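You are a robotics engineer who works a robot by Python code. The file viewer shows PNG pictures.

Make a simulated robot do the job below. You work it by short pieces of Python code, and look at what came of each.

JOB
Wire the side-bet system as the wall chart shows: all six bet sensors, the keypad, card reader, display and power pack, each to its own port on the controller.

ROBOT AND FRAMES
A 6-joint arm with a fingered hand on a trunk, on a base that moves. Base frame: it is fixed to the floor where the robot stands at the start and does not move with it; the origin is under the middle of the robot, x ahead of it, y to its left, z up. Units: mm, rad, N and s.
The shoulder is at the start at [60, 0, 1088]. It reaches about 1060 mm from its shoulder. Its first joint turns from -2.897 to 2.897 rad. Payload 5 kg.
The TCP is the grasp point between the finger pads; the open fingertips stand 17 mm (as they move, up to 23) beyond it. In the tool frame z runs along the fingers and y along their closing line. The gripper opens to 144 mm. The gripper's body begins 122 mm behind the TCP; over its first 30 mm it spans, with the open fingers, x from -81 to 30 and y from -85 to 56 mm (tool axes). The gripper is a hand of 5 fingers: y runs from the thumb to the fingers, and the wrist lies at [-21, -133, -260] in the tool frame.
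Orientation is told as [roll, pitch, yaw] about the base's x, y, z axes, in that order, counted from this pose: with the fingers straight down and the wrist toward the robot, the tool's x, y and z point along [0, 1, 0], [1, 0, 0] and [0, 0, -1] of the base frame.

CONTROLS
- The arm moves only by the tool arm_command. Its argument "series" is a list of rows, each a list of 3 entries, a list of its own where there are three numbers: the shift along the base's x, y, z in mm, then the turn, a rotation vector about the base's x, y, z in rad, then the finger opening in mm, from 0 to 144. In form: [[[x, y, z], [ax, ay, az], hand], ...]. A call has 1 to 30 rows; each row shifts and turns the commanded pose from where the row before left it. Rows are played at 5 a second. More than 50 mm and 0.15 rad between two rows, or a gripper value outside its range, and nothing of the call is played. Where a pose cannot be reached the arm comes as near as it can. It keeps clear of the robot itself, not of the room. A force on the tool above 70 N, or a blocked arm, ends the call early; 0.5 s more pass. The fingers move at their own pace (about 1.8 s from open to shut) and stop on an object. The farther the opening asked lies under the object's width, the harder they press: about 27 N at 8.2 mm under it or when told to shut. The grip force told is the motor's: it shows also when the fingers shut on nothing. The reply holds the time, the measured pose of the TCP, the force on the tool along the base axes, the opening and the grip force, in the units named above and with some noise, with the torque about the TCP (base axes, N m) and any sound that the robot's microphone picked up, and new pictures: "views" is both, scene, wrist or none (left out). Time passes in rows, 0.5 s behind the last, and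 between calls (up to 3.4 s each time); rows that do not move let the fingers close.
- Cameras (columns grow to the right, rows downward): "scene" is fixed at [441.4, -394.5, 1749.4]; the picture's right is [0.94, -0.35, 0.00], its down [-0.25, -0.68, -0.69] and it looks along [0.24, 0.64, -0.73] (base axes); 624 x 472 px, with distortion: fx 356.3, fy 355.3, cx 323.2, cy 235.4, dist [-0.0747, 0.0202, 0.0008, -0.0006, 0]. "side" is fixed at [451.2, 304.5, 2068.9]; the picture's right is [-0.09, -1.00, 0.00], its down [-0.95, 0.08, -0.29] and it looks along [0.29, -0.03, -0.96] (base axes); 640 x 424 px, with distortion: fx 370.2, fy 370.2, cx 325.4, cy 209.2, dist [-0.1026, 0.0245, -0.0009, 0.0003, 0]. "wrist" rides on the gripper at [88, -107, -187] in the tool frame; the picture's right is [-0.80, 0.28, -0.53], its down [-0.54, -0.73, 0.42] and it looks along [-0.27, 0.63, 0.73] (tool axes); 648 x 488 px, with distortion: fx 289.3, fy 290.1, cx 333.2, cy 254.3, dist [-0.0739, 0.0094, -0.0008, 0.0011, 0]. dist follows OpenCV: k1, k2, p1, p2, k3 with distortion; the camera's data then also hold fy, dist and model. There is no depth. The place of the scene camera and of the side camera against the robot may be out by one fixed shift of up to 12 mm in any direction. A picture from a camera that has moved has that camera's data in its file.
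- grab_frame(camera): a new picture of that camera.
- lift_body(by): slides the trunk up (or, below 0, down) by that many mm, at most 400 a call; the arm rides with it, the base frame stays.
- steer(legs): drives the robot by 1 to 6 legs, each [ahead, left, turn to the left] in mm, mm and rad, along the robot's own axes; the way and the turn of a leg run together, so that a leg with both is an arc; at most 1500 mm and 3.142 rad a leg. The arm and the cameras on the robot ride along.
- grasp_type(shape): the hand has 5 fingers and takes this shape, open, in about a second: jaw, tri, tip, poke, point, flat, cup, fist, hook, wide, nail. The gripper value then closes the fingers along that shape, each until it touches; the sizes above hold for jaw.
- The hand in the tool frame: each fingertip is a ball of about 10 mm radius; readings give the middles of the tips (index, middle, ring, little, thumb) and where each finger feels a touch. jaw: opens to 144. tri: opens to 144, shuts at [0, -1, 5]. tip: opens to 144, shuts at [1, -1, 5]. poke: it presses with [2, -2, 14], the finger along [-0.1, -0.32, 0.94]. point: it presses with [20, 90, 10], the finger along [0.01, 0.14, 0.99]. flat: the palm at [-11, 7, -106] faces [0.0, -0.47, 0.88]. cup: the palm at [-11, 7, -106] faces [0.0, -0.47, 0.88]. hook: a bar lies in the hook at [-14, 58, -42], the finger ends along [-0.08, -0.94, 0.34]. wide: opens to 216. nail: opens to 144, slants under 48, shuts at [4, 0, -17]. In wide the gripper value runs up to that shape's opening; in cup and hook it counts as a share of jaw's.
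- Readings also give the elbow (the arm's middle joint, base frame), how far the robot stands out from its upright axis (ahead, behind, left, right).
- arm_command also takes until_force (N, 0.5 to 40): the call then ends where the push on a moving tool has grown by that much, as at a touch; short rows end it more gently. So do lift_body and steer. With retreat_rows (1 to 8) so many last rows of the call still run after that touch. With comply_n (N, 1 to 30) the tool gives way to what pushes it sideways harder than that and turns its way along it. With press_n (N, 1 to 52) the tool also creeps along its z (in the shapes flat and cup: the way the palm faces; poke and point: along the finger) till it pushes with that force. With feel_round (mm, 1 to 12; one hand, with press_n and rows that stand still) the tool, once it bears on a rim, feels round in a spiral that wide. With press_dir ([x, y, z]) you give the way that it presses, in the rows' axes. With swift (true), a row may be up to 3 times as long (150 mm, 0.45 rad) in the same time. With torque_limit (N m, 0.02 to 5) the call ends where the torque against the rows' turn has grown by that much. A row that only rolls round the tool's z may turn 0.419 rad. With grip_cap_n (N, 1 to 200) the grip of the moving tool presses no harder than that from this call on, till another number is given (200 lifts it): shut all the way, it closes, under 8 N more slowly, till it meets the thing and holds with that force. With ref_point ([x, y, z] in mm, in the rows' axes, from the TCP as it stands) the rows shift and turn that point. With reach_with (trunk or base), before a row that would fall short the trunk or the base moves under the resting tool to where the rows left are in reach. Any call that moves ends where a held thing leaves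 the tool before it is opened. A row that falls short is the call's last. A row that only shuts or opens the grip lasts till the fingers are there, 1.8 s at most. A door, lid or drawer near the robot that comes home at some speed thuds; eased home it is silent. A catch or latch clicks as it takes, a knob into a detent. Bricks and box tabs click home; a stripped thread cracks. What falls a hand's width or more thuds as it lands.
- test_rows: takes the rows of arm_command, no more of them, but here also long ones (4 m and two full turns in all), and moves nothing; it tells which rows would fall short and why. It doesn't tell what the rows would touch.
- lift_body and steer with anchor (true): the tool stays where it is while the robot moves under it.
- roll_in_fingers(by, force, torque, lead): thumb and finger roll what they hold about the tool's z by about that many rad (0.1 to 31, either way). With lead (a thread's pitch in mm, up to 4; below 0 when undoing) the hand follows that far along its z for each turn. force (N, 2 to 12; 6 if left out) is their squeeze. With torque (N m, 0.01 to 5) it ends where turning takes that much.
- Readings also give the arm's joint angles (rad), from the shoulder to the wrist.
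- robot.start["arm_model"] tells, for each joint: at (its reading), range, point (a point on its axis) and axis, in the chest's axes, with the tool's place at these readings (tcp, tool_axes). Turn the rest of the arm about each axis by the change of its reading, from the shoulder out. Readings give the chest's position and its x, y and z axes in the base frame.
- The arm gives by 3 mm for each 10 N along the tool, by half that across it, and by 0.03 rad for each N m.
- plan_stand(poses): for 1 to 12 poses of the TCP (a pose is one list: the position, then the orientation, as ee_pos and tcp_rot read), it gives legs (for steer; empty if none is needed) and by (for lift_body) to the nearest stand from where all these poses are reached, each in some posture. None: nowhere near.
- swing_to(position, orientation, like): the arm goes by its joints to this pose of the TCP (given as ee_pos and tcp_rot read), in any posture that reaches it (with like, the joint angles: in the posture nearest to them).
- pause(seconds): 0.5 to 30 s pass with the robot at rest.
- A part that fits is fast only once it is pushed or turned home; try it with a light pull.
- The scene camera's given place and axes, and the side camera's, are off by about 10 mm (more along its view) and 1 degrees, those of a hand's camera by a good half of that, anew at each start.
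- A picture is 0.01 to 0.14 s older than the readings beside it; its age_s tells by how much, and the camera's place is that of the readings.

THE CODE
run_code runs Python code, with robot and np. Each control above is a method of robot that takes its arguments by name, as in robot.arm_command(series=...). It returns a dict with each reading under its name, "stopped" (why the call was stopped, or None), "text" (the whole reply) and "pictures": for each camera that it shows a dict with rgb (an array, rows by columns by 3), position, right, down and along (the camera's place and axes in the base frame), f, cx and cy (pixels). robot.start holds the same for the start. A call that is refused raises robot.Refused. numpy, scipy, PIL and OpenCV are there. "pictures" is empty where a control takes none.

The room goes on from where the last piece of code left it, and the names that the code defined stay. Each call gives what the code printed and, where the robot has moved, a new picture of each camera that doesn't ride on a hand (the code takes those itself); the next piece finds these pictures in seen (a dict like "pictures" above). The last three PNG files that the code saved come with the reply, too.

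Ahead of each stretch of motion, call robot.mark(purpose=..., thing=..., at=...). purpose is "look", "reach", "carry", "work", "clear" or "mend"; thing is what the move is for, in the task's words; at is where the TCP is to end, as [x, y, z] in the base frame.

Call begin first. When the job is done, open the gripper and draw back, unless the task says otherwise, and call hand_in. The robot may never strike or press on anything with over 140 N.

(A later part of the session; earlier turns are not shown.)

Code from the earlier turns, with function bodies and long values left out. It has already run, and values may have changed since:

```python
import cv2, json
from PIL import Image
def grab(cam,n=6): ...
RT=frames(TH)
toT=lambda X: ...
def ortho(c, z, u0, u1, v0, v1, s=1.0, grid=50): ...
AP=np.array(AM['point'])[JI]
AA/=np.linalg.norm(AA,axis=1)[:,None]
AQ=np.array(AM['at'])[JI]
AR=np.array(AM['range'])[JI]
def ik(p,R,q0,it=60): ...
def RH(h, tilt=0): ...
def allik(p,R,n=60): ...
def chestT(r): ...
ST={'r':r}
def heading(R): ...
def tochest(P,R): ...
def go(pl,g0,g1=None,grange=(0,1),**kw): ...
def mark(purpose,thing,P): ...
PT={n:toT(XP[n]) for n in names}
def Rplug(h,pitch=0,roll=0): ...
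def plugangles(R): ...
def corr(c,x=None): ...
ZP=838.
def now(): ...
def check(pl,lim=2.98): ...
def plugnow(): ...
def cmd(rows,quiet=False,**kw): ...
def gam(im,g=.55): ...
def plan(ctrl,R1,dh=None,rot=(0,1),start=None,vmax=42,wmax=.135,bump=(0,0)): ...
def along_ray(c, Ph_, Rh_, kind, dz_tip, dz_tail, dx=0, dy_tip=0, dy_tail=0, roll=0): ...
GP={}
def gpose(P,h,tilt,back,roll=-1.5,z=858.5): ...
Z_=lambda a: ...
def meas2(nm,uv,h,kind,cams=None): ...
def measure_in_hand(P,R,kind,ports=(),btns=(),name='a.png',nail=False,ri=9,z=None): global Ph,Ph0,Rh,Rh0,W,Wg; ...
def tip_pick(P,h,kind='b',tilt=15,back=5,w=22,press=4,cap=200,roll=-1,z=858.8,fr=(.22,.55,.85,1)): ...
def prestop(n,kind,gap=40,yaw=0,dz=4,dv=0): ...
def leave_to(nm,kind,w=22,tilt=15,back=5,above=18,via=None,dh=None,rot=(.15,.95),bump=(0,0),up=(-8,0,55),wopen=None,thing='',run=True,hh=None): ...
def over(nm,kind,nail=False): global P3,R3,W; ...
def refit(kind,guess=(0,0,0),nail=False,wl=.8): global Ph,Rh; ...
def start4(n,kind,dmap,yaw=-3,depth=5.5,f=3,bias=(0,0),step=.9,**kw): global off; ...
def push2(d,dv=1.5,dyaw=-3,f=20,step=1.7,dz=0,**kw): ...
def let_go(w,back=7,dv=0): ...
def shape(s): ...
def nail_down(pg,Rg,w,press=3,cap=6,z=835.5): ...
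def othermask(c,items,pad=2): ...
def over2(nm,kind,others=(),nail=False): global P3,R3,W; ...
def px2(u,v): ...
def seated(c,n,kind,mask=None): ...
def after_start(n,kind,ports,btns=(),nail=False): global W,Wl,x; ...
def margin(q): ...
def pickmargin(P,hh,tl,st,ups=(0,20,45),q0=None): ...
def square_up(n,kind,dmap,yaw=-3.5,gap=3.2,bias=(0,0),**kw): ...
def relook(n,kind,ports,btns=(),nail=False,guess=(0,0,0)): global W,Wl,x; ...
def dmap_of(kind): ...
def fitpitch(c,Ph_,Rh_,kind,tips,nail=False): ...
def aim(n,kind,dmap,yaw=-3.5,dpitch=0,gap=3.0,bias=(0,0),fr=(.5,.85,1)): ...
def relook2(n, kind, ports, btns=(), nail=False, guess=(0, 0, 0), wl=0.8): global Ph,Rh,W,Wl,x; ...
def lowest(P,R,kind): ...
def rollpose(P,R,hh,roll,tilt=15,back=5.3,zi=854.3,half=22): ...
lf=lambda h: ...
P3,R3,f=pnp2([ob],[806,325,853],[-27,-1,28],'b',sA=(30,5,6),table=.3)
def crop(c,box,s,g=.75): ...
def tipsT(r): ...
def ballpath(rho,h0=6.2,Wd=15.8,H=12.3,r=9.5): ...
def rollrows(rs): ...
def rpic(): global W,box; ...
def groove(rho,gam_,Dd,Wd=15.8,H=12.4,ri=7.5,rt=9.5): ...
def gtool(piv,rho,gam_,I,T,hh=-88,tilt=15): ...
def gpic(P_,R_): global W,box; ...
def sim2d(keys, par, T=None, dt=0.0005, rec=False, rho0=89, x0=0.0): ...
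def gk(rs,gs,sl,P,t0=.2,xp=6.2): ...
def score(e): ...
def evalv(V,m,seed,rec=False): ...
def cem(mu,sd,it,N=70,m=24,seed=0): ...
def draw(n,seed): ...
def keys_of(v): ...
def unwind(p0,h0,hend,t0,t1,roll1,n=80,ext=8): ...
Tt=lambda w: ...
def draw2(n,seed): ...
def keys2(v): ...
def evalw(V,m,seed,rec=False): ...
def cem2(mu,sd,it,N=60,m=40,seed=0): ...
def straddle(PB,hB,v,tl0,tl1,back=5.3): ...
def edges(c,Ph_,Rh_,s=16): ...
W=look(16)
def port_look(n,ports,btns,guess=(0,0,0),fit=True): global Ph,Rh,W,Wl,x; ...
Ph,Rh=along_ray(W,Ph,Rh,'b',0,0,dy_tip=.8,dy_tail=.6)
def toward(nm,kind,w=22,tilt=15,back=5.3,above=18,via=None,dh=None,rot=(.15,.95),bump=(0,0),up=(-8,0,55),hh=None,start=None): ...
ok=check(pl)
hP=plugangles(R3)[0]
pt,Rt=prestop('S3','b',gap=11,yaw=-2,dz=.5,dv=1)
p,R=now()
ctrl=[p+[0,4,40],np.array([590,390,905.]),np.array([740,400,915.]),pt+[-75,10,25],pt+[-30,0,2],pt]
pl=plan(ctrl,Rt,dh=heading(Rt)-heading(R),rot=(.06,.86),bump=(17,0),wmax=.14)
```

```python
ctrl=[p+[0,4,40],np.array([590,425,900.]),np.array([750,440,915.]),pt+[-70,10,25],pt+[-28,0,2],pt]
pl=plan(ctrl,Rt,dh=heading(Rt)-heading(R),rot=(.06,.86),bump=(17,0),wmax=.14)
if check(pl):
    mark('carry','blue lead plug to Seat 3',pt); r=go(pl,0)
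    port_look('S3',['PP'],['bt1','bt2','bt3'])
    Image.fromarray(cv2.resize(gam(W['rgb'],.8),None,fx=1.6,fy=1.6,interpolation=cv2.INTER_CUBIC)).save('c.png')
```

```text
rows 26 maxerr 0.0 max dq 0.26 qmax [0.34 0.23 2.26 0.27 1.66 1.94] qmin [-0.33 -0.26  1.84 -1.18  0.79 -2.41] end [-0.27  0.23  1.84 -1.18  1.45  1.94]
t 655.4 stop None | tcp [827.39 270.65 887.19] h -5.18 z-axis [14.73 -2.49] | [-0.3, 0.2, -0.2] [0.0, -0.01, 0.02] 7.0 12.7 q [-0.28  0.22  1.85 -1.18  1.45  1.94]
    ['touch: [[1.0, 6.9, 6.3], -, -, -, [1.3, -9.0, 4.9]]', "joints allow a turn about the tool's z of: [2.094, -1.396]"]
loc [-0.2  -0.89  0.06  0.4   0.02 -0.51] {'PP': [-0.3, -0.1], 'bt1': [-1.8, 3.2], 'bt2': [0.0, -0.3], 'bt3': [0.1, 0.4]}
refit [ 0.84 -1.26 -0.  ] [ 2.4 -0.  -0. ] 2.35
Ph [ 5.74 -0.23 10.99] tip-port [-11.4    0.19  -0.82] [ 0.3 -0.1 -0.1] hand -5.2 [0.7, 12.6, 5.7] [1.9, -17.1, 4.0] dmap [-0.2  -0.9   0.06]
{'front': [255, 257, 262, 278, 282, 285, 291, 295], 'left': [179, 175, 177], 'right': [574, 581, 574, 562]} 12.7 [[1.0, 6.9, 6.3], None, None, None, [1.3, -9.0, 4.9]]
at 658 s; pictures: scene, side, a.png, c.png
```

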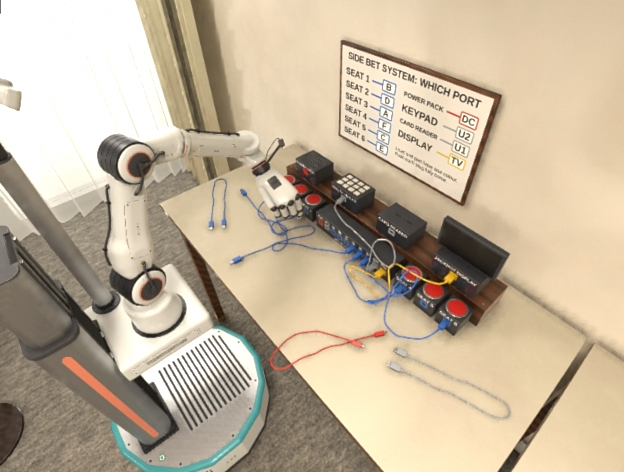

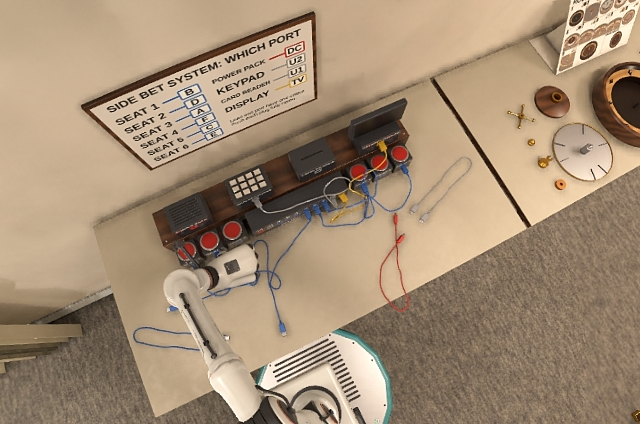

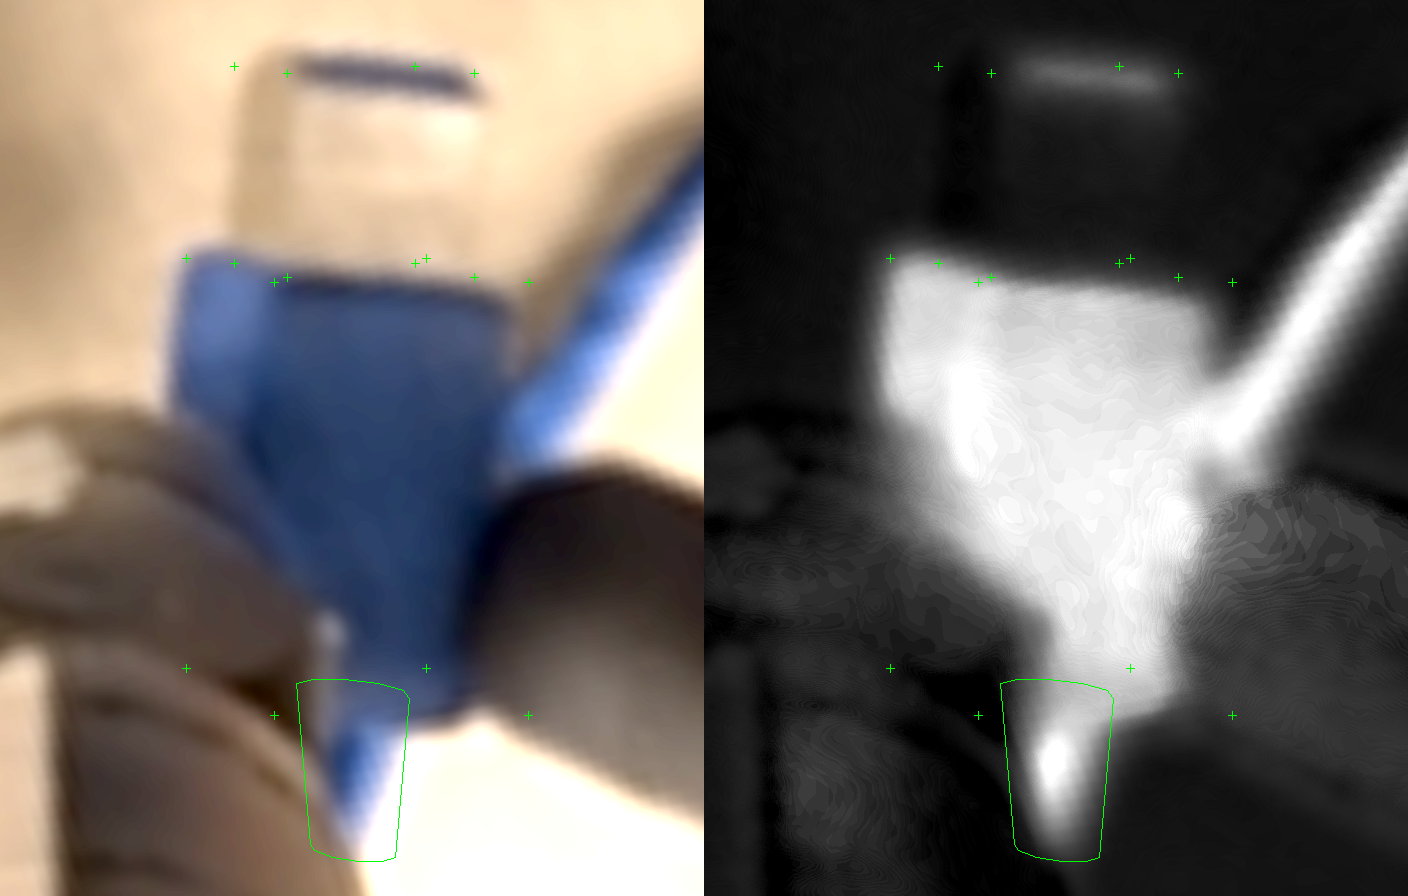

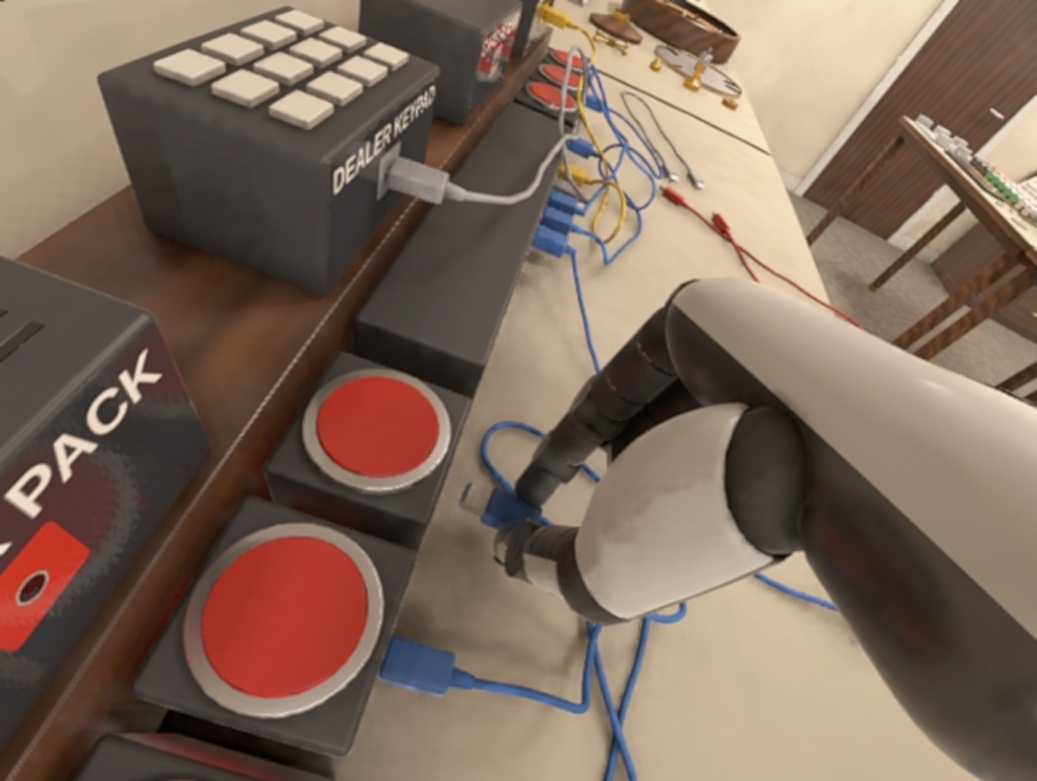

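```python
Ph,Rh=along_ray(W,Ph,Rh,'b',0,0,0,-.6,3.2)
port_look('S3',['PP'],['bt1','bt2','bt3'],fit=False); print(Ph,plugangles(plugnow()[1])[0]-heading(now()[1]))
```

```text
loc [-0.21 -0.89  0.06  0.4   0.02 -0.52] {'PP': [-0.3, -0.1], 'bt1': [-1.8, 3.2], 'bt2': [0.0, -0.3], 'bt3': [0.1, 0.4]}
tip-port [-11.48  -0.41  -0.81] [-4.8 -0.1 -0.1] [-0.21 -0.91  0.06]
{'front': [267, 265, 267, 279, 282, 279, 279, 283], 'left': [190, 189, 193], 'right': [580, 581, 576, 566]} 12.7 [[1.0, 6.9, 6.3], None, None, None, [1.3, -9.0, 4.9]]
[ 5.6  -1.9  10.92] 0.4482312838790712
at 658 s; pictures: a.png
```

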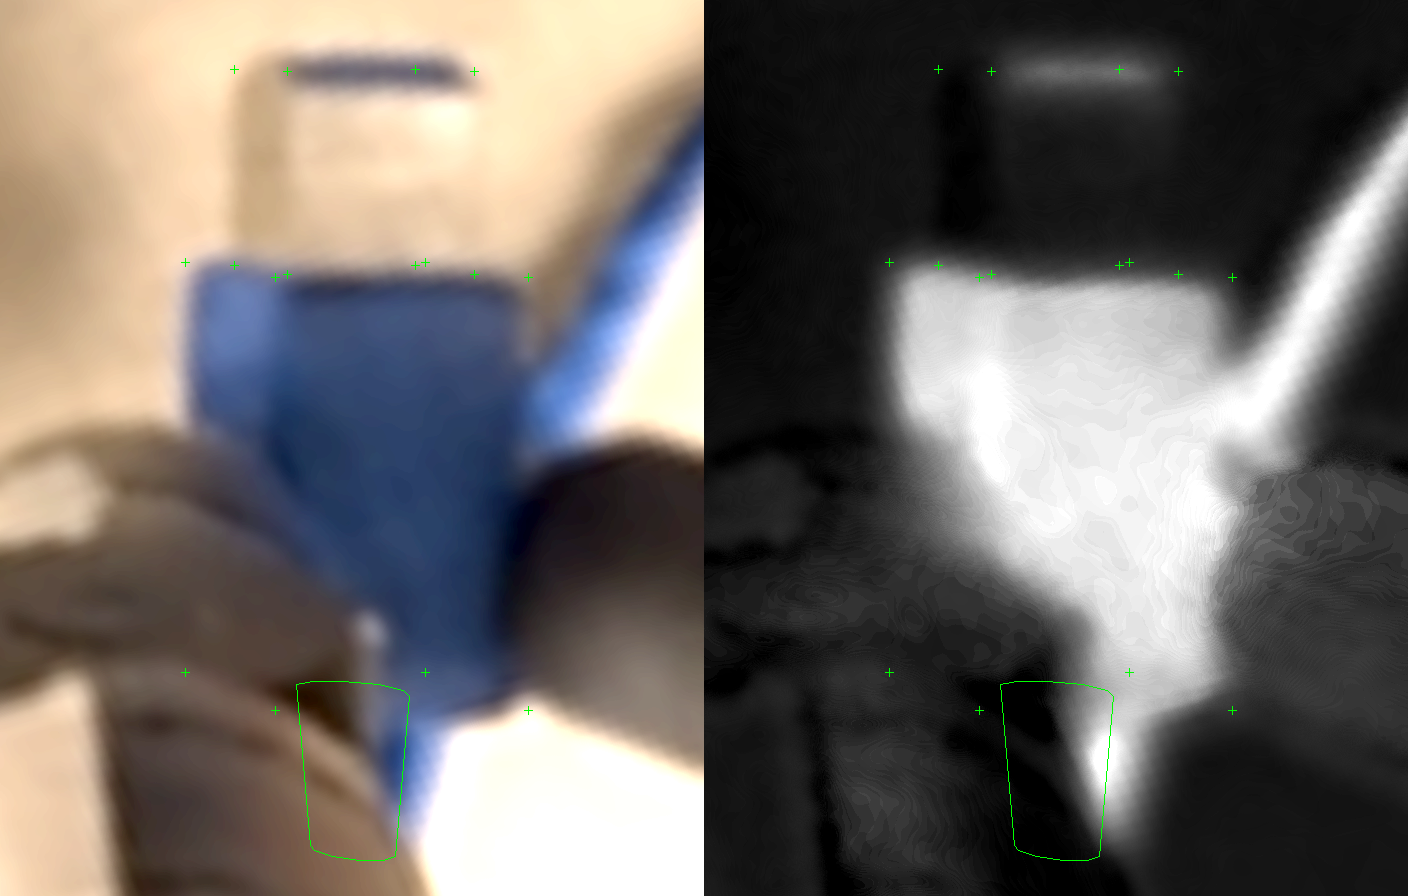

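```python
mark('carry','blue lead plug to Seat 3',now()[0]+[8,0,0])
r=cmd(aim('S3','b',dmap_of('b'),yaw=-3,gap=3.5))
port_look('S3',['PP'],['bt1','bt2','bt3'],fit=False); print(r['fingertips'][0],r['fingertips'][4])
```

```text
move tip [7.98 0.5  0.81] turn [0.  0.  1.7]
t 659.2 stop None | tcp [835.29 270.05 887.75] h -3.45 z-axis [14.8  -2.03] | [0.7, 0.6, 0.5] [-0.04, 0.05, -0.01] 9.1 11.8 q [-0.27  0.23  1.84 -1.18  1.42  1.92]
    ['touch: [[1.8, 5.8, 5.6], -, -, -, [0.9, -10.2, 5.3]]', "joints allow a turn about the tool's z of: [2.094, -1.396]"]
loc [-0.55 -0.94  1.02  0.42  0.03 -0.44] {'PP': [-0.2, -0.0], 'bt1': [-1.8, 2.0], 'bt2': [0.1, -0.4], 'bt3': [0.1, 0.7]}
tip-port [-3.49 -0.33  0.88] [-3. -0.  0.] [-0.55 -0.95  1.02]
{'front': [279, 281, 285, 289, 287, 286, 288, 298], 'left': [184, 182, 185], 'right': [502, 504, 503, 502]} 11.8 [[1.8, 5.8, 5.6], None, None, None, [0.9, -10.2, 5.3]]
[2.4, 12.7, 5.7] [0.1, -18.3, 4.1]
at 662 s; pictures: scene, side, a.png
```

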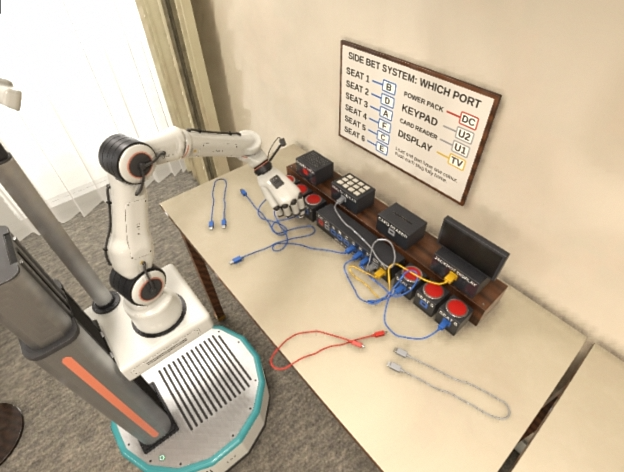

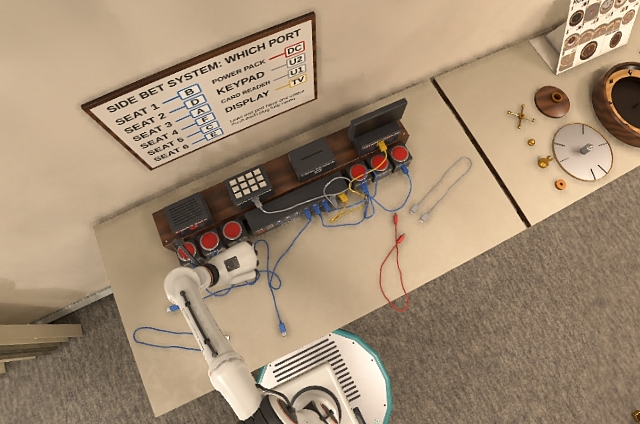

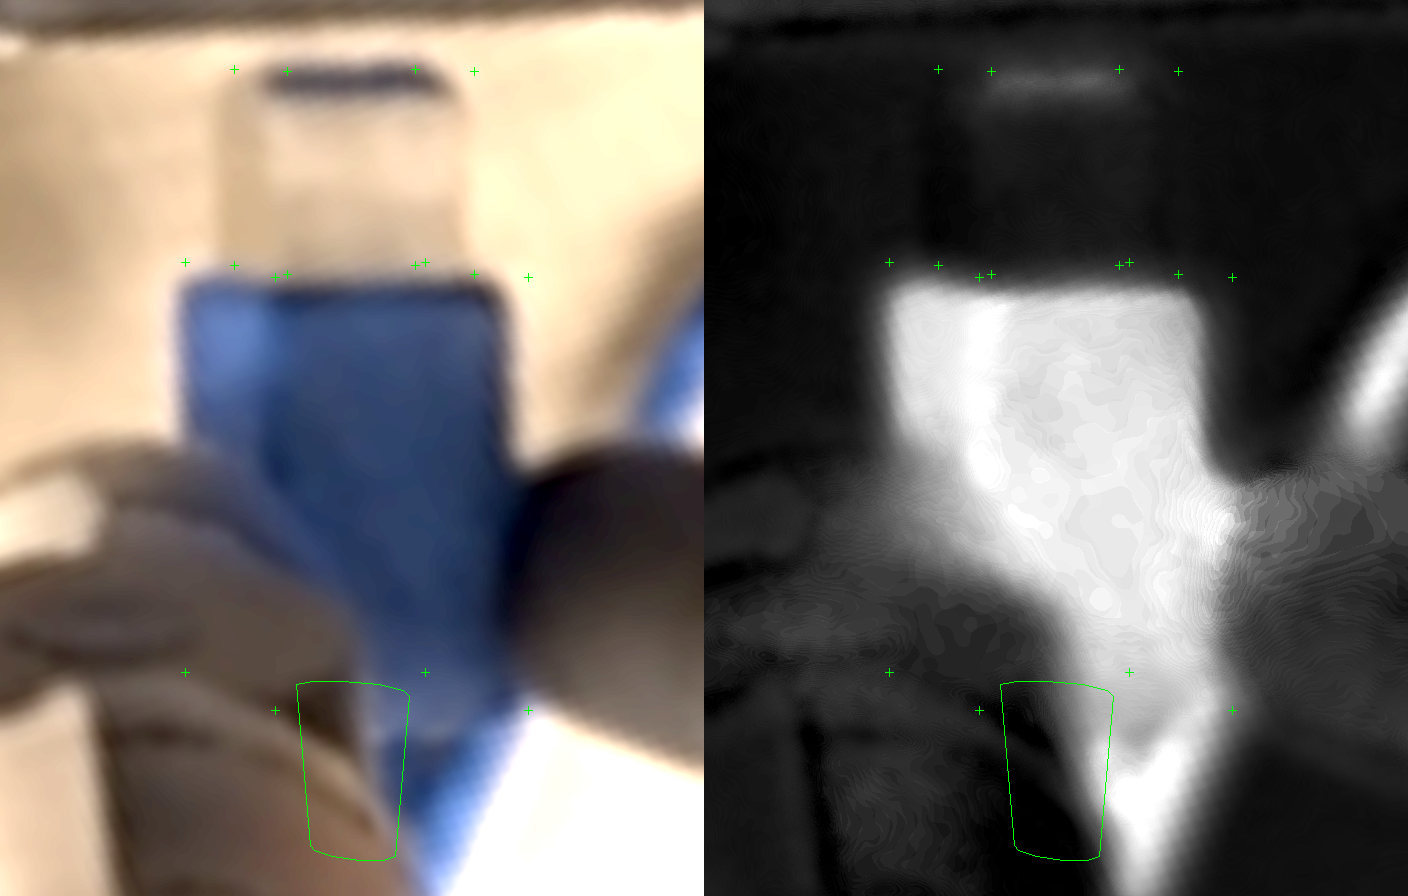

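```python
Ph,Rh=along_ray(W,Ph,Rh,'b',0,0,-.6,1.2,-.2)
dm=dmap_of('b')-[0,0,.3]
mark('work','blue lead plug into Seat 3',now()[0]+[10,0,0])
r=start4('S3','b',dm,yaw=-3,depth=6,bias=(0,-.4),grip_cap_n=14)
after_start('S3','b',['PP'],['bt1','bt2','bt3'])
```

```text
tip-port [-4.   0.9  0.6] yaw -1.1 first step [ 1.04 -0.82 -0.98]
t 664.7 stop stopped in row 11: the force on the tool changed by as much as was asked; the commanded pose now lies on the row's line, as far along as the tool got | tcp [842.52 270.02 887.1 ] h -5.36 z-axis [14.71 -2.51] | [-1.0, 0.3, 0.2] [0.0, 0.02, 0.01] 7.0 13.4 q [-0.26  0.26  1.8  -1.18  1.46  1.92]
    ['touch: [[0.9, 6.1, 6.1], -, -, -, [-0.1, -9.5, 5.3]]', "joints allow a turn about the tool's z of: [2.094, -1.571]", "stopped in row 11: the force on the tool changed by as much as was asked; the commanded pose now lies on the row's line, as far along as the tool got"]
   rows 12 force [-0.8  0.6  0.2] tip-port [ 3.3 -0.3  0.4] [0.7, 12.3, 5.8] [0.1, -17.5, 5.1]
loc [-0.73 -0.6   1.02  0.21  0.07 -0.31] {'PP': [-0.3, 0.1], 'bt1': [-1.9, 0.8], 'bt2': [0.1, -0.7], 'bt3': [0.1, 0.5]}
at 665 s; pictures: scene, side, c.png
```

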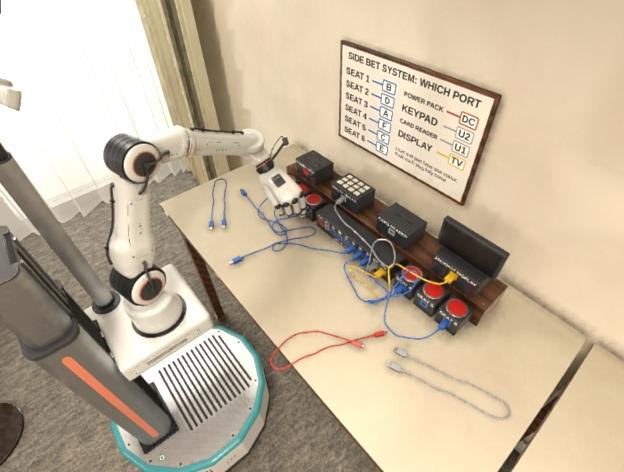

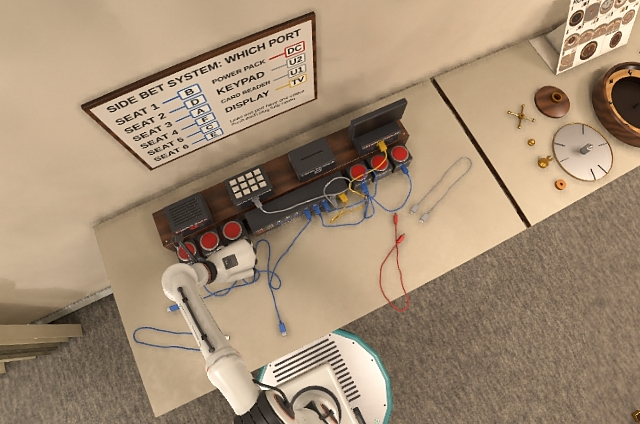

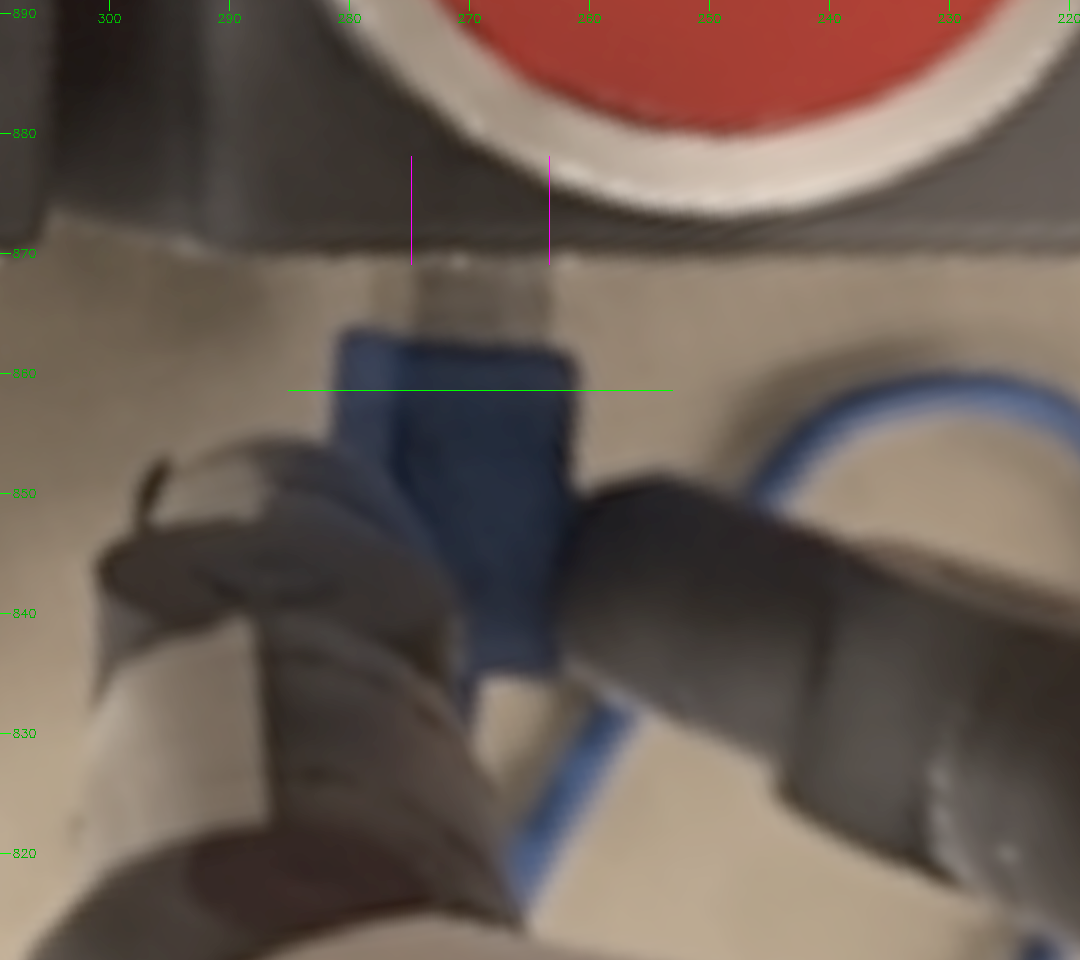

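```python
mark('work','blue lead plug into Seat 3',now()[0]+[12,0,0])
r=push2(15.5,dv=.3,dyaw=-.5,dz=-.4,grip_cap_n=22)
after_start('S3','b',['PP'],['bt1','bt2','bt3'])
```

```text
t 666.9 stop None | tcp [856.79 270.55 886.68] h -5.88 z-axis [14.67 -2.63] | [-10.7, -6.8, 0.4] [-0.07, 0.03, -0.07] 8.3 21.9 q [-0.26  0.3   1.75 -1.18  1.48  1.9 ]
    ['touch: [[1.3, 7.5, 5.5], -, -, -, [-1.1, -8.9, 5.0]]', "joints allow a turn about the tool's z of: [2.094, -1.571]", 'heard: snap']
   force [-12.4  -2.5   0.4] [0.5, 14.0, 5.1] [-0.8, -16.9, 3.8] SNAP
loc [-1.21 -1.88  0.48  0.41  0.04 -0.95] {'PP': [-0.9, -0.2], 'bt1': [-4.8, 5.6], 'bt2': [-0.0, -0.5], 'bt3': [0.2, 1.0]}
at 667 s; pictures: scene, side, c.png
```

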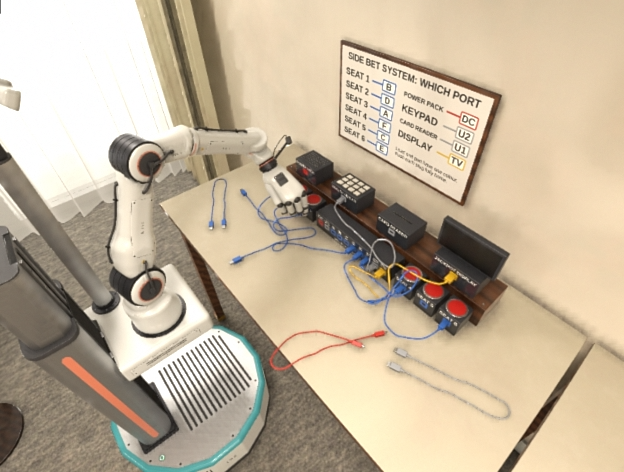

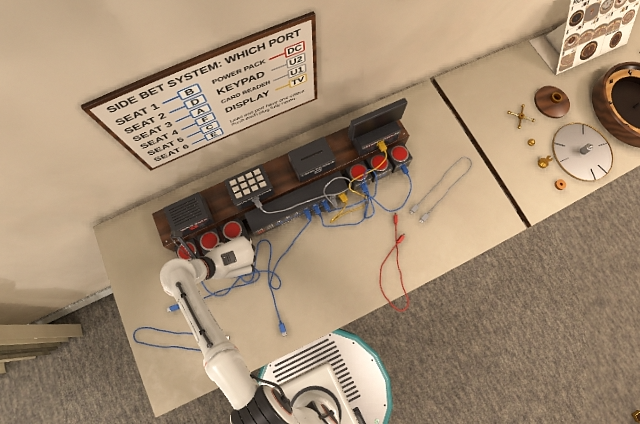

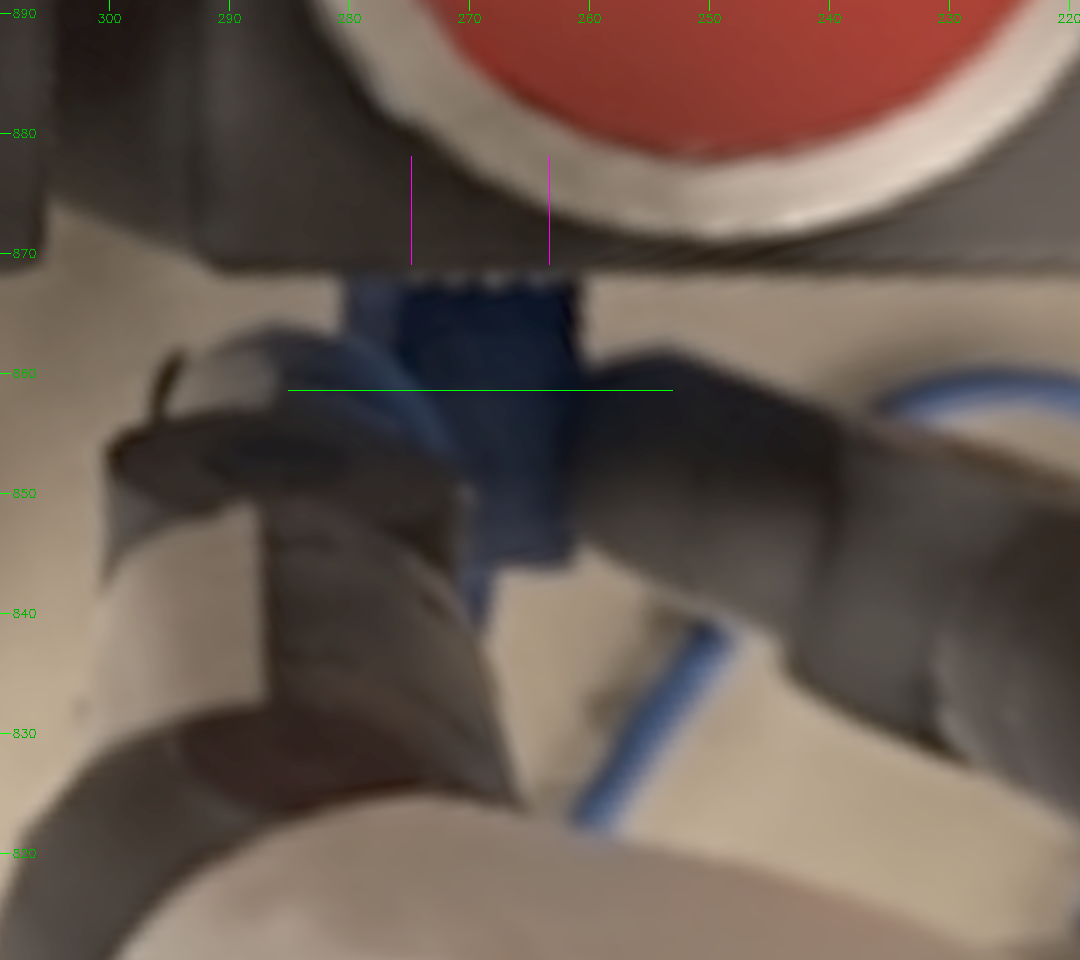

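```python
print(AR)
S=corr(grab('scene',8)); D=corr(grab('side',8))
r=ST['r']; print(toT(r['chest position']), r['robot x, y, heading'])
for nm in ['b1a','b1b']:
    P,Rp=GP[nm]; pg,Rg=gpose(P,plugangles(Rp)[0],15,5.3,-1,858.8)
    print(nm,[q.round(2) for q in allik(*tochest(pg,Rg),n=200)])
for n in ['C','S5','B','A']:
    print(n,[q.round(2) for q in allik(*tochest(PT[n]+[-20,0,7],RH(-4,15)),n=200)])
Image.fromarray(gam(ortho(S,ZP+5,470,1020,-400,740,1.3),.8)).save('b.png')
```

```text
[[-2.86  2.86]
 [-1.47  2.06]
 [ 0.03  2.57]
 [-2.86  2.86]
 [-2.86  2.86]
 [-3.    3.  ]]
[215.29 282.38 957.3 ] [101.0, 340.4, 0.361]
b1a [array([-0.32,  0.37,  1.73, -2.1 , -2.05,  1.58]), array([-0.32,  0.37,  1.73, -0.34,  2.05, -2.95])]
b1b [array([-0.4 ,  0.3 ,  1.83, -2.1 , -1.98,  1.58]), array([-0.4 ,  0.3 ,  1.83, -0.27,  1.98, -2.87])]
C [array([ 0.17,  0.25,  1.81,  2.63, -1.09, -0.84]), array([ 0.17,  0.25,  1.81, -1.1 ,  1.08,  1.71])]
S5 [array([ 0.69,  0.64,  1.23,  2.81, -0.88, -1.56]), array([ 0.69,  0.64,  1.23, -0.8 ,  0.88,  1.12])]
B [array([ 0.11,  0.24,  1.83,  2.64, -1.13, -0.77]), array([ 0.11,  0.24,  1.83, -1.11,  1.13,  1.75])]
A [array([ 0.04,  0.23,  1.84,  2.66, -1.18, -0.71]), array([ 0.04,  0.23,  1.84, -1.13,  1.18,  1.79])]
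at 667 s; pictures: b.png
```

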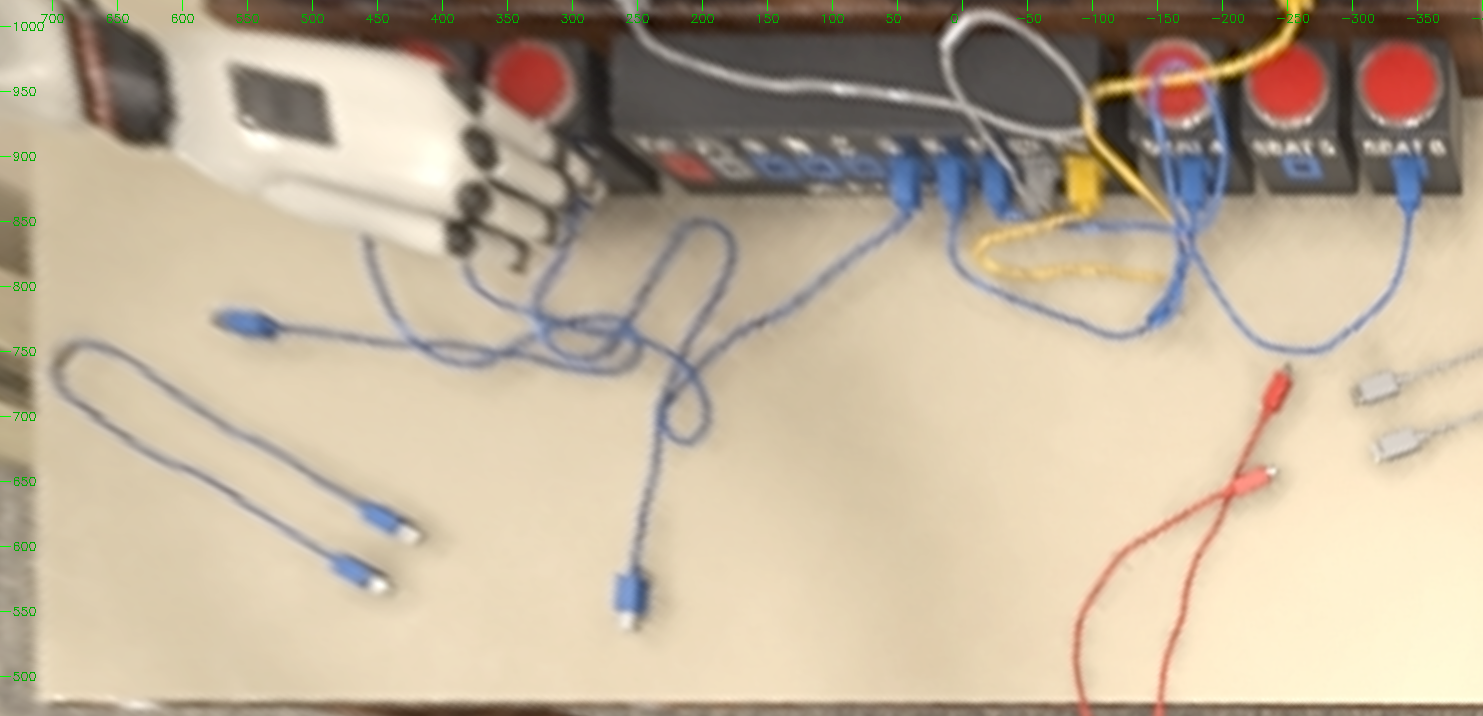

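```python
ims=[meas2('b1a',GP['b1a'][0][:2],-121.6,'b',[S]),meas2('b1b',GP['b1b'][0][:2],-121.2,'b',[S])]
Image.fromarray(np.hstack(ims)).save('a.png')
def qat(P,R,st,hd,q0):
    Zc=Z_(hd); return ik((np.asarray(P)-np.array(st))@Zc,Zc.T@R,q0,80)
print(np.degrees(np.arctan2(*(chestT(ST['r'])[1]@RT.T if False else RT@chestT(ST['r'])[1])[[1,0],0])))
for nm in ['b1b','b1a']:
  P,Rp=GP[nm]
  for z in [880,957,1030,1100]:
    for u in [150,180,216]:
        o=[]
        for v in [440,480,520,560,600]:
            pg,Rg=gpose(P,-120,15,5.3,-1,858.8)
            q,e=qat(pg,Rg,[u,v,z],0,[0,.1,2,-.3,2,2.8]); o.append('%d:%s e%.0f'%(v,q[[2,4,5]].round(2),e))
        print(nm,z,u,*o)
```

```text
b1a [619.7 443.3 850.3] [-123.5   -0.     0. ] 1.1
b1b [588.8 482.8 850.3] [-120.5   -0.     0. ] 1.33
-0.09411113421776587
b1b 880 150 440:[1.6  2.45 2.91] e0 480:[1.61 2.47 2.83] e0 520:[1.61 2.48 2.74] e0 560:[1.59 2.5  2.65] e0 600:[1.57 2.52 2.57] e0
b1b 880 180 440:[1.71 2.39 2.95] e0 480:[1.72 2.41 2.86] e0 520:[1.71 2.43 2.77] e0 560:[1.7  2.45 2.69] e0 600:[1.68 2.46 2.6 ] e0
b1b 880 216 440:[1.83 2.34 2.99] e0 480:[1.84 2.37 2.9 ] e0 520:[1.84 2.38 2.8 ] e0 560:[1.82 2.4  2.71] e0 600:[1.8  2.41 2.63] e0
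b1b 957 150 440:[1.69 2.16 3.  ] e21 480:[1.7  2.17 3.  ] e0 520:[1.7  2.18 2.93] e0 560:[1.69 2.2  2.85] e0 600:[1.67 2.21 2.78] e0
b1b 957 180 440:[1.8  2.11 3.  ] e30 480:[1.81 2.12 3.  ] e7 520:[1.81 2.13 2.95] e0 560:[1.8  2.15 2.88] e0 600:[1.78 2.16 2.8 ] e0
b1b 957 216 440:[1.92 2.06 3.  ] e39 480:[1.93 2.07 3.  ] e15 520:[1.93 2.09 2.97] e0 560:[1.92 2.1  2.9 ] e0 600:[1.9  2.11 2.82] e0
b1b 1030 150 440:[1.75 1.94 3.  ] e50 480:[1.76 1.94 3.  ] e31 520:[1.76 1.96 3.  ] e11 560:[1.75 1.97 2.98] e0 600:[1.72 1.98 2.91] e0
b1b 1030 180 440:[1.86 1.88 3.  ] e57 480:[1.87 1.89 3.  ] e38 520:[1.87 1.9  3.  ] e18 560:[1.85 1.91 3.  ] e0 600:[1.83 1.93 2.93] e0
b1b 1030 216 440:[1.98 1.82 3.  ] e65 480:[1.99 1.83 3.  ] e45 520:[1.99 1.85 3.  ] e24 560:[1.98 1.86 3.  ] e4 600:[1.95 1.87 2.95] e0
b1b 1100 150 440:[1.77 1.75 3.  ] e68 480:[1.78 1.76 3.  ] e52 520:[1.78 1.77 3.  ] e35 560:[1.76 1.78 3.  ] e18 600:[1.74 1.8  3.  ] e0
b1b 1100 180 440:[1.88 1.69 3.  ] e75 480:[1.89 1.7  3.  ] e58 520:[1.88 1.71 3.  ] e41 560:[1.87 1.72 3.  ] e24 600:[1.85 1.73 3.  ] e6
b1b 1100 216 440:[2.   1.63 3.  ] e82 480:[2.01 1.63 3.  ] e65 520:[2.01 1.64 3.  ] e48 560:[2.   1.65 3.  ] e30 600:[1.97 1.67 3.  ] e13
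b1a 880 150 440:[1.49 2.54 2.78] e0 480:[1.48 2.56 2.69] e0 520:[1.47 2.58 2.6 ] e0 560:[1.45 2.6  2.51] e0 600:[1.41 2.63 2.42] e0
b1a 880 180 440:[1.6  2.47 2.83] e0 480:[1.6  2.49 2.74] e0 520:[1.59 2.51 2.65] e0 560:[1.57 2.52 2.57] e0 600:[1.53 2.54 2.48] e0
b1a 880 216 440:[1.73 2.4  2.87] e0 480:[1.73 2.42 2.78] e0 520:[1.72 2.44 2.69] e0 560:[1.7  2.45 2.61] e0 600:[1.66 2.47 2.52] e0
b1a 957 150 440:[1.58 2.23 2.97] e0 480:[1.58 2.25 2.9 ] e0 520:[1.57 2.26 2.82] e0 560:[1.55 2.28 2.75] e0 600:[1.51 2.3  2.67] e0
b1a 957 180 440:[1.7  2.17 3.  ] e0 480:[1.7  2.19 2.93] e0 520:[1.69 2.2  2.85] e0 560:[1.67 2.22 2.78] e0 600:[1.63 2.23 2.71] e0
b1a 957 216 440:[1.83 2.11 3.  ] e9 480:[1.83 2.13 2.96] e0 520:[1.82 2.14 2.88] e0 560:[1.79 2.15 2.81] e0 600:[1.76 2.17 2.74] e0
b1a 1030 150 440:[1.64 2.01 3.  ] e22 480:[1.64 2.02 3.  ] e3 520:[1.63 2.03 2.95] e0 560:[1.6  2.05 2.89] e0 600:[1.57 2.07 2.82] e0
b1a 1030 180 440:[1.75 1.95 3.  ] e31 480:[1.75 1.96 3.  ] e12 520:[1.74 1.97 2.98] e0 560:[1.72 1.99 2.91] e0 600:[1.69 2.   2.85] e0
b1a 1030 216 440:[1.88 1.88 3.  ] e39 480:[1.88 1.89 3.  ] e19 520:[1.87 1.91 3.  ] e0 560:[1.85 1.92 2.94] e0 600:[1.82 1.93 2.87] e0
b1a 1100 150 440:[1.66 1.83 3.  ] e44 480:[1.66 1.84 3.  ] e27 520:[1.64 1.85 3.  ] e10 560:[1.62 1.87 2.98] e0 600:[1.59 1.89 2.92] e0
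b1a 1100 180 440:[1.77 1.76 3.  ] e52 480:[1.77 1.77 3.  ] e35 520:[1.76 1.78 3.  ] e18 560:[1.74 1.8  3.  ] e0 600:[1.7  1.82 2.94] e0
b1a 1100 216 440:[1.9  1.69 3.  ] e59 480:[1.9 1.7 3. ] e42 520:[1.89 1.71 3.  ] e25 560:[1.87 1.72 3.  ] e8 600:[1.83 1.74 2.97] e0
at 667 s; pictures: a.png
```

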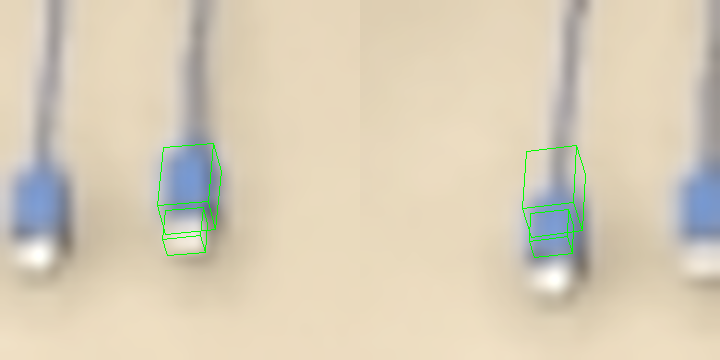

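```python
GP['b1b']=(np.array([580.8,468.3,850.3]),Rplug(-121.2))
print(AP,AA,AQ)
for nm in ['b1b','b1a']:
  P,Rp=GP[nm]
  for tl in [15,10]:
    for z in [880,840,800,760,720,680]:
        o=[]
        for v in [282,340,400]:
            pg,Rg=gpose(P,-120,tl,5.3,-1,858.8)
            q,e=qat(pg,Rg,[215,v,z],0,[0,.1,2,-.3,2,2.8]); o.append('%d:%s e%.0f'%(v,q[[1,2,3,4,5]].round(2),e))
        print(nm,tl,z,*o)
```

```text
[[  59.7    0.  -171.4]
 [  59.6    0.     0.3]
 [  21.1   27.9  353. ]
 [ 131.9  -52.5  359.5]
 [ 351.1 -211.6  292.8]
 [ 393.2 -211.6  236.9]] [[ 0.    0.   -1.  ]
 [ 0.59  0.81  0.  ]
 [ 0.59  0.81  0.  ]
 [ 0.79 -0.57 -0.24]
 [ 0.93  0.37  0.07]
 [ 0.6  -0.   -0.8 ]] [ 0.63 -0.24  2.06  0.23  0.99 -1.13]
b1b 15 880 282:[ 0.22  1.72 -0.41  2.24  3.  ] e98 340:[ 0.17  1.79 -0.5   2.28  3.  ] e59 400:[ 0.13  1.84 -0.6   2.32  3.  ] e17
b1b 15 840 282:[ 0.2   1.66 -0.51  2.39  3.  ] e78 340:[ 0.14  1.73 -0.61  2.44  3.  ] e34 400:[ 0.1   1.77 -0.72  2.49  2.96] e0
b1b 15 800 282:[ 0.18  1.58 -0.63  2.57  3.  ] e49 340:[ 0.12  1.65 -0.75  2.64  2.99] e0 400:[ 0.09  1.7  -0.89  2.71  2.8 ] e0
b1b 15 760 282:[ 0.17  1.49 -0.82  2.81  2.99] e0 340:[ 0.12  1.55 -1.03  2.86  2.73] e41 400:[ 0.06  1.61 -1.11  2.86 -3.  ] e193
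b1b 15 720 282:[ 0.16  1.38 -1.11  2.86 -3.  ] e161 340:[ 0.08  1.45 -1.28  2.86 -3.  ] e228 400:[ 0.01  1.48 -1.44  2.86 -3.  ] e296
b1b 15 680 282:[ 0.2   0.41 -2.86  2.86 -3.  ] e774 340:[ 0.05  0.62 -2.86  2.86 -3.  ] e780 400:[-0.09  0.8  -2.86  2.86 -3.  ] e785
b1b 10 880 282:[ 0.17  1.77 -0.34  2.17  3.  ] e91 340:[ 0.12  1.83 -0.44  2.22  3.  ] e50 400:[ 0.09  1.87 -0.54  2.27  3.  ] e5
b1b 10 840 282:[ 0.14  1.71 -0.43  2.32  3.  ] e75 340:[ 0.09  1.77 -0.53  2.37  3.  ] e29 400:[ 0.06  1.8  -0.65  2.43  2.93] e0
b1b 10 800 282:[ 0.13  1.63 -0.53  2.48  3.  ] e52 340:[ 0.08  1.69 -0.65  2.55  3.  ] e0 400:[ 0.04  1.73 -0.79  2.63  2.8 ] e0
b1b 10 760 282:[ 0.12  1.54 -0.68  2.68  3.  ] e16 340:[ 0.07  1.6  -0.84  2.79  2.83] e0 400:[ 0.04  1.63 -1.09  2.86  2.52] e45
b1b 10 720 282:[ 0.12  1.43 -0.9   2.86 -3.  ] e119 340:[ 0.05  1.5  -1.06  2.86 -3.  ] e181 400:[-0.01  1.54 -1.23  2.86 -3.  ] e250
b1b 10 680 282:[ 0.09  0.79 -2.86  2.86 -3.  ] e788 340:[-0.01  0.8  -2.86  2.86 -3.  ] e778 400:[-0.13  0.91 -2.86  2.86 -3.  ] e782
b1a 15 880 282:[ 0.3   1.63 -0.51  2.32  3.  ] e65 340:[ 0.25  1.68 -0.59  2.35  3.  ] e28 400:[ 0.23  1.72 -0.69  2.38  2.96] e0
b1a 15 840 282:[ 0.27  1.56 -0.61  2.48  3.  ] e40 340:[ 0.23  1.62 -0.71  2.52  2.99] e0 400:[ 0.2   1.65 -0.82  2.57  2.84] e0
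b1a 15 800 282:[ 0.26  1.48 -0.76  2.69  3.  ] e0 340:[ 0.21  1.54 -0.89  2.75  2.83] e0 400:[ 0.18  1.58 -1.04  2.83  2.64] e0
b1a 15 760 282:[ 0.25  1.39 -0.99  2.86 -3.  ] e136 340:[ 0.19  1.46 -1.11  2.86 -3.  ] e182 400:[ 0.14  1.5  -1.22  2.86 -3.  ] e230
b1a 15 720 282:[ 0.2   1.21 -1.51  2.86 -3.  ] e313 340:[ 0.13  1.29 -1.55  2.86 -3.  ] e332 400:[ 0.08  1.35 -1.6   2.86 -3.  ] e359
b1a 15 680 282:[ 0.2   0.44 -2.86  2.86 -3.  ] e782 340:[ 0.05  0.64 -2.86  2.86 -3.  ] e788 400:[-0.06  0.81 -2.86  2.86 -3.  ] e793
b1a 10 880 282:[ 0.25  1.68 -0.43  2.25  3.  ] e60 340:[ 0.21  1.73 -0.52  2.29  3.  ] e20 400:[ 0.19  1.75 -0.62  2.33  2.93] e0
b1a 10 840 282:[ 0.22  1.61 -0.52  2.4   3.  ] e39 340:[ 0.18  1.66 -0.62  2.45  2.98] e0 400:[ 0.16  1.69 -0.73  2.5   2.83] e0
b1a 10 800 282:[ 0.21  1.53 -0.64  2.58  3.  ] e9 340:[ 0.17  1.58 -0.77  2.65  2.86] e0 400:[ 0.15  1.61 -0.91  2.73  2.67] e0
b1a 10 760 282:[ 0.21  1.43 -0.85  2.83  2.85] e0 340:[ 0.17  1.47 -1.11  2.86  2.54] e67 400:[ 0.12  1.52 -1.11  2.86 -3.  ] e226
b1a 10 720 282:[ 0.19  1.33 -1.08  2.86 -3.  ] e178 340:[ 0.12  1.39 -1.21  2.86 -3.  ] e236 400:[ 0.07  1.42 -1.35  2.86 -3.  ] e294
b1a 10 680 282:[ 0.13  0.55 -2.86  2.86 -3.  ] e781 340:[ 0.    0.73 -2.86  2.86 -3.  ] e788 400:[-0.11  0.89 -2.86  2.86 -3.  ] e792
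at 667 s; pictures: none, as the robot has not moved
```

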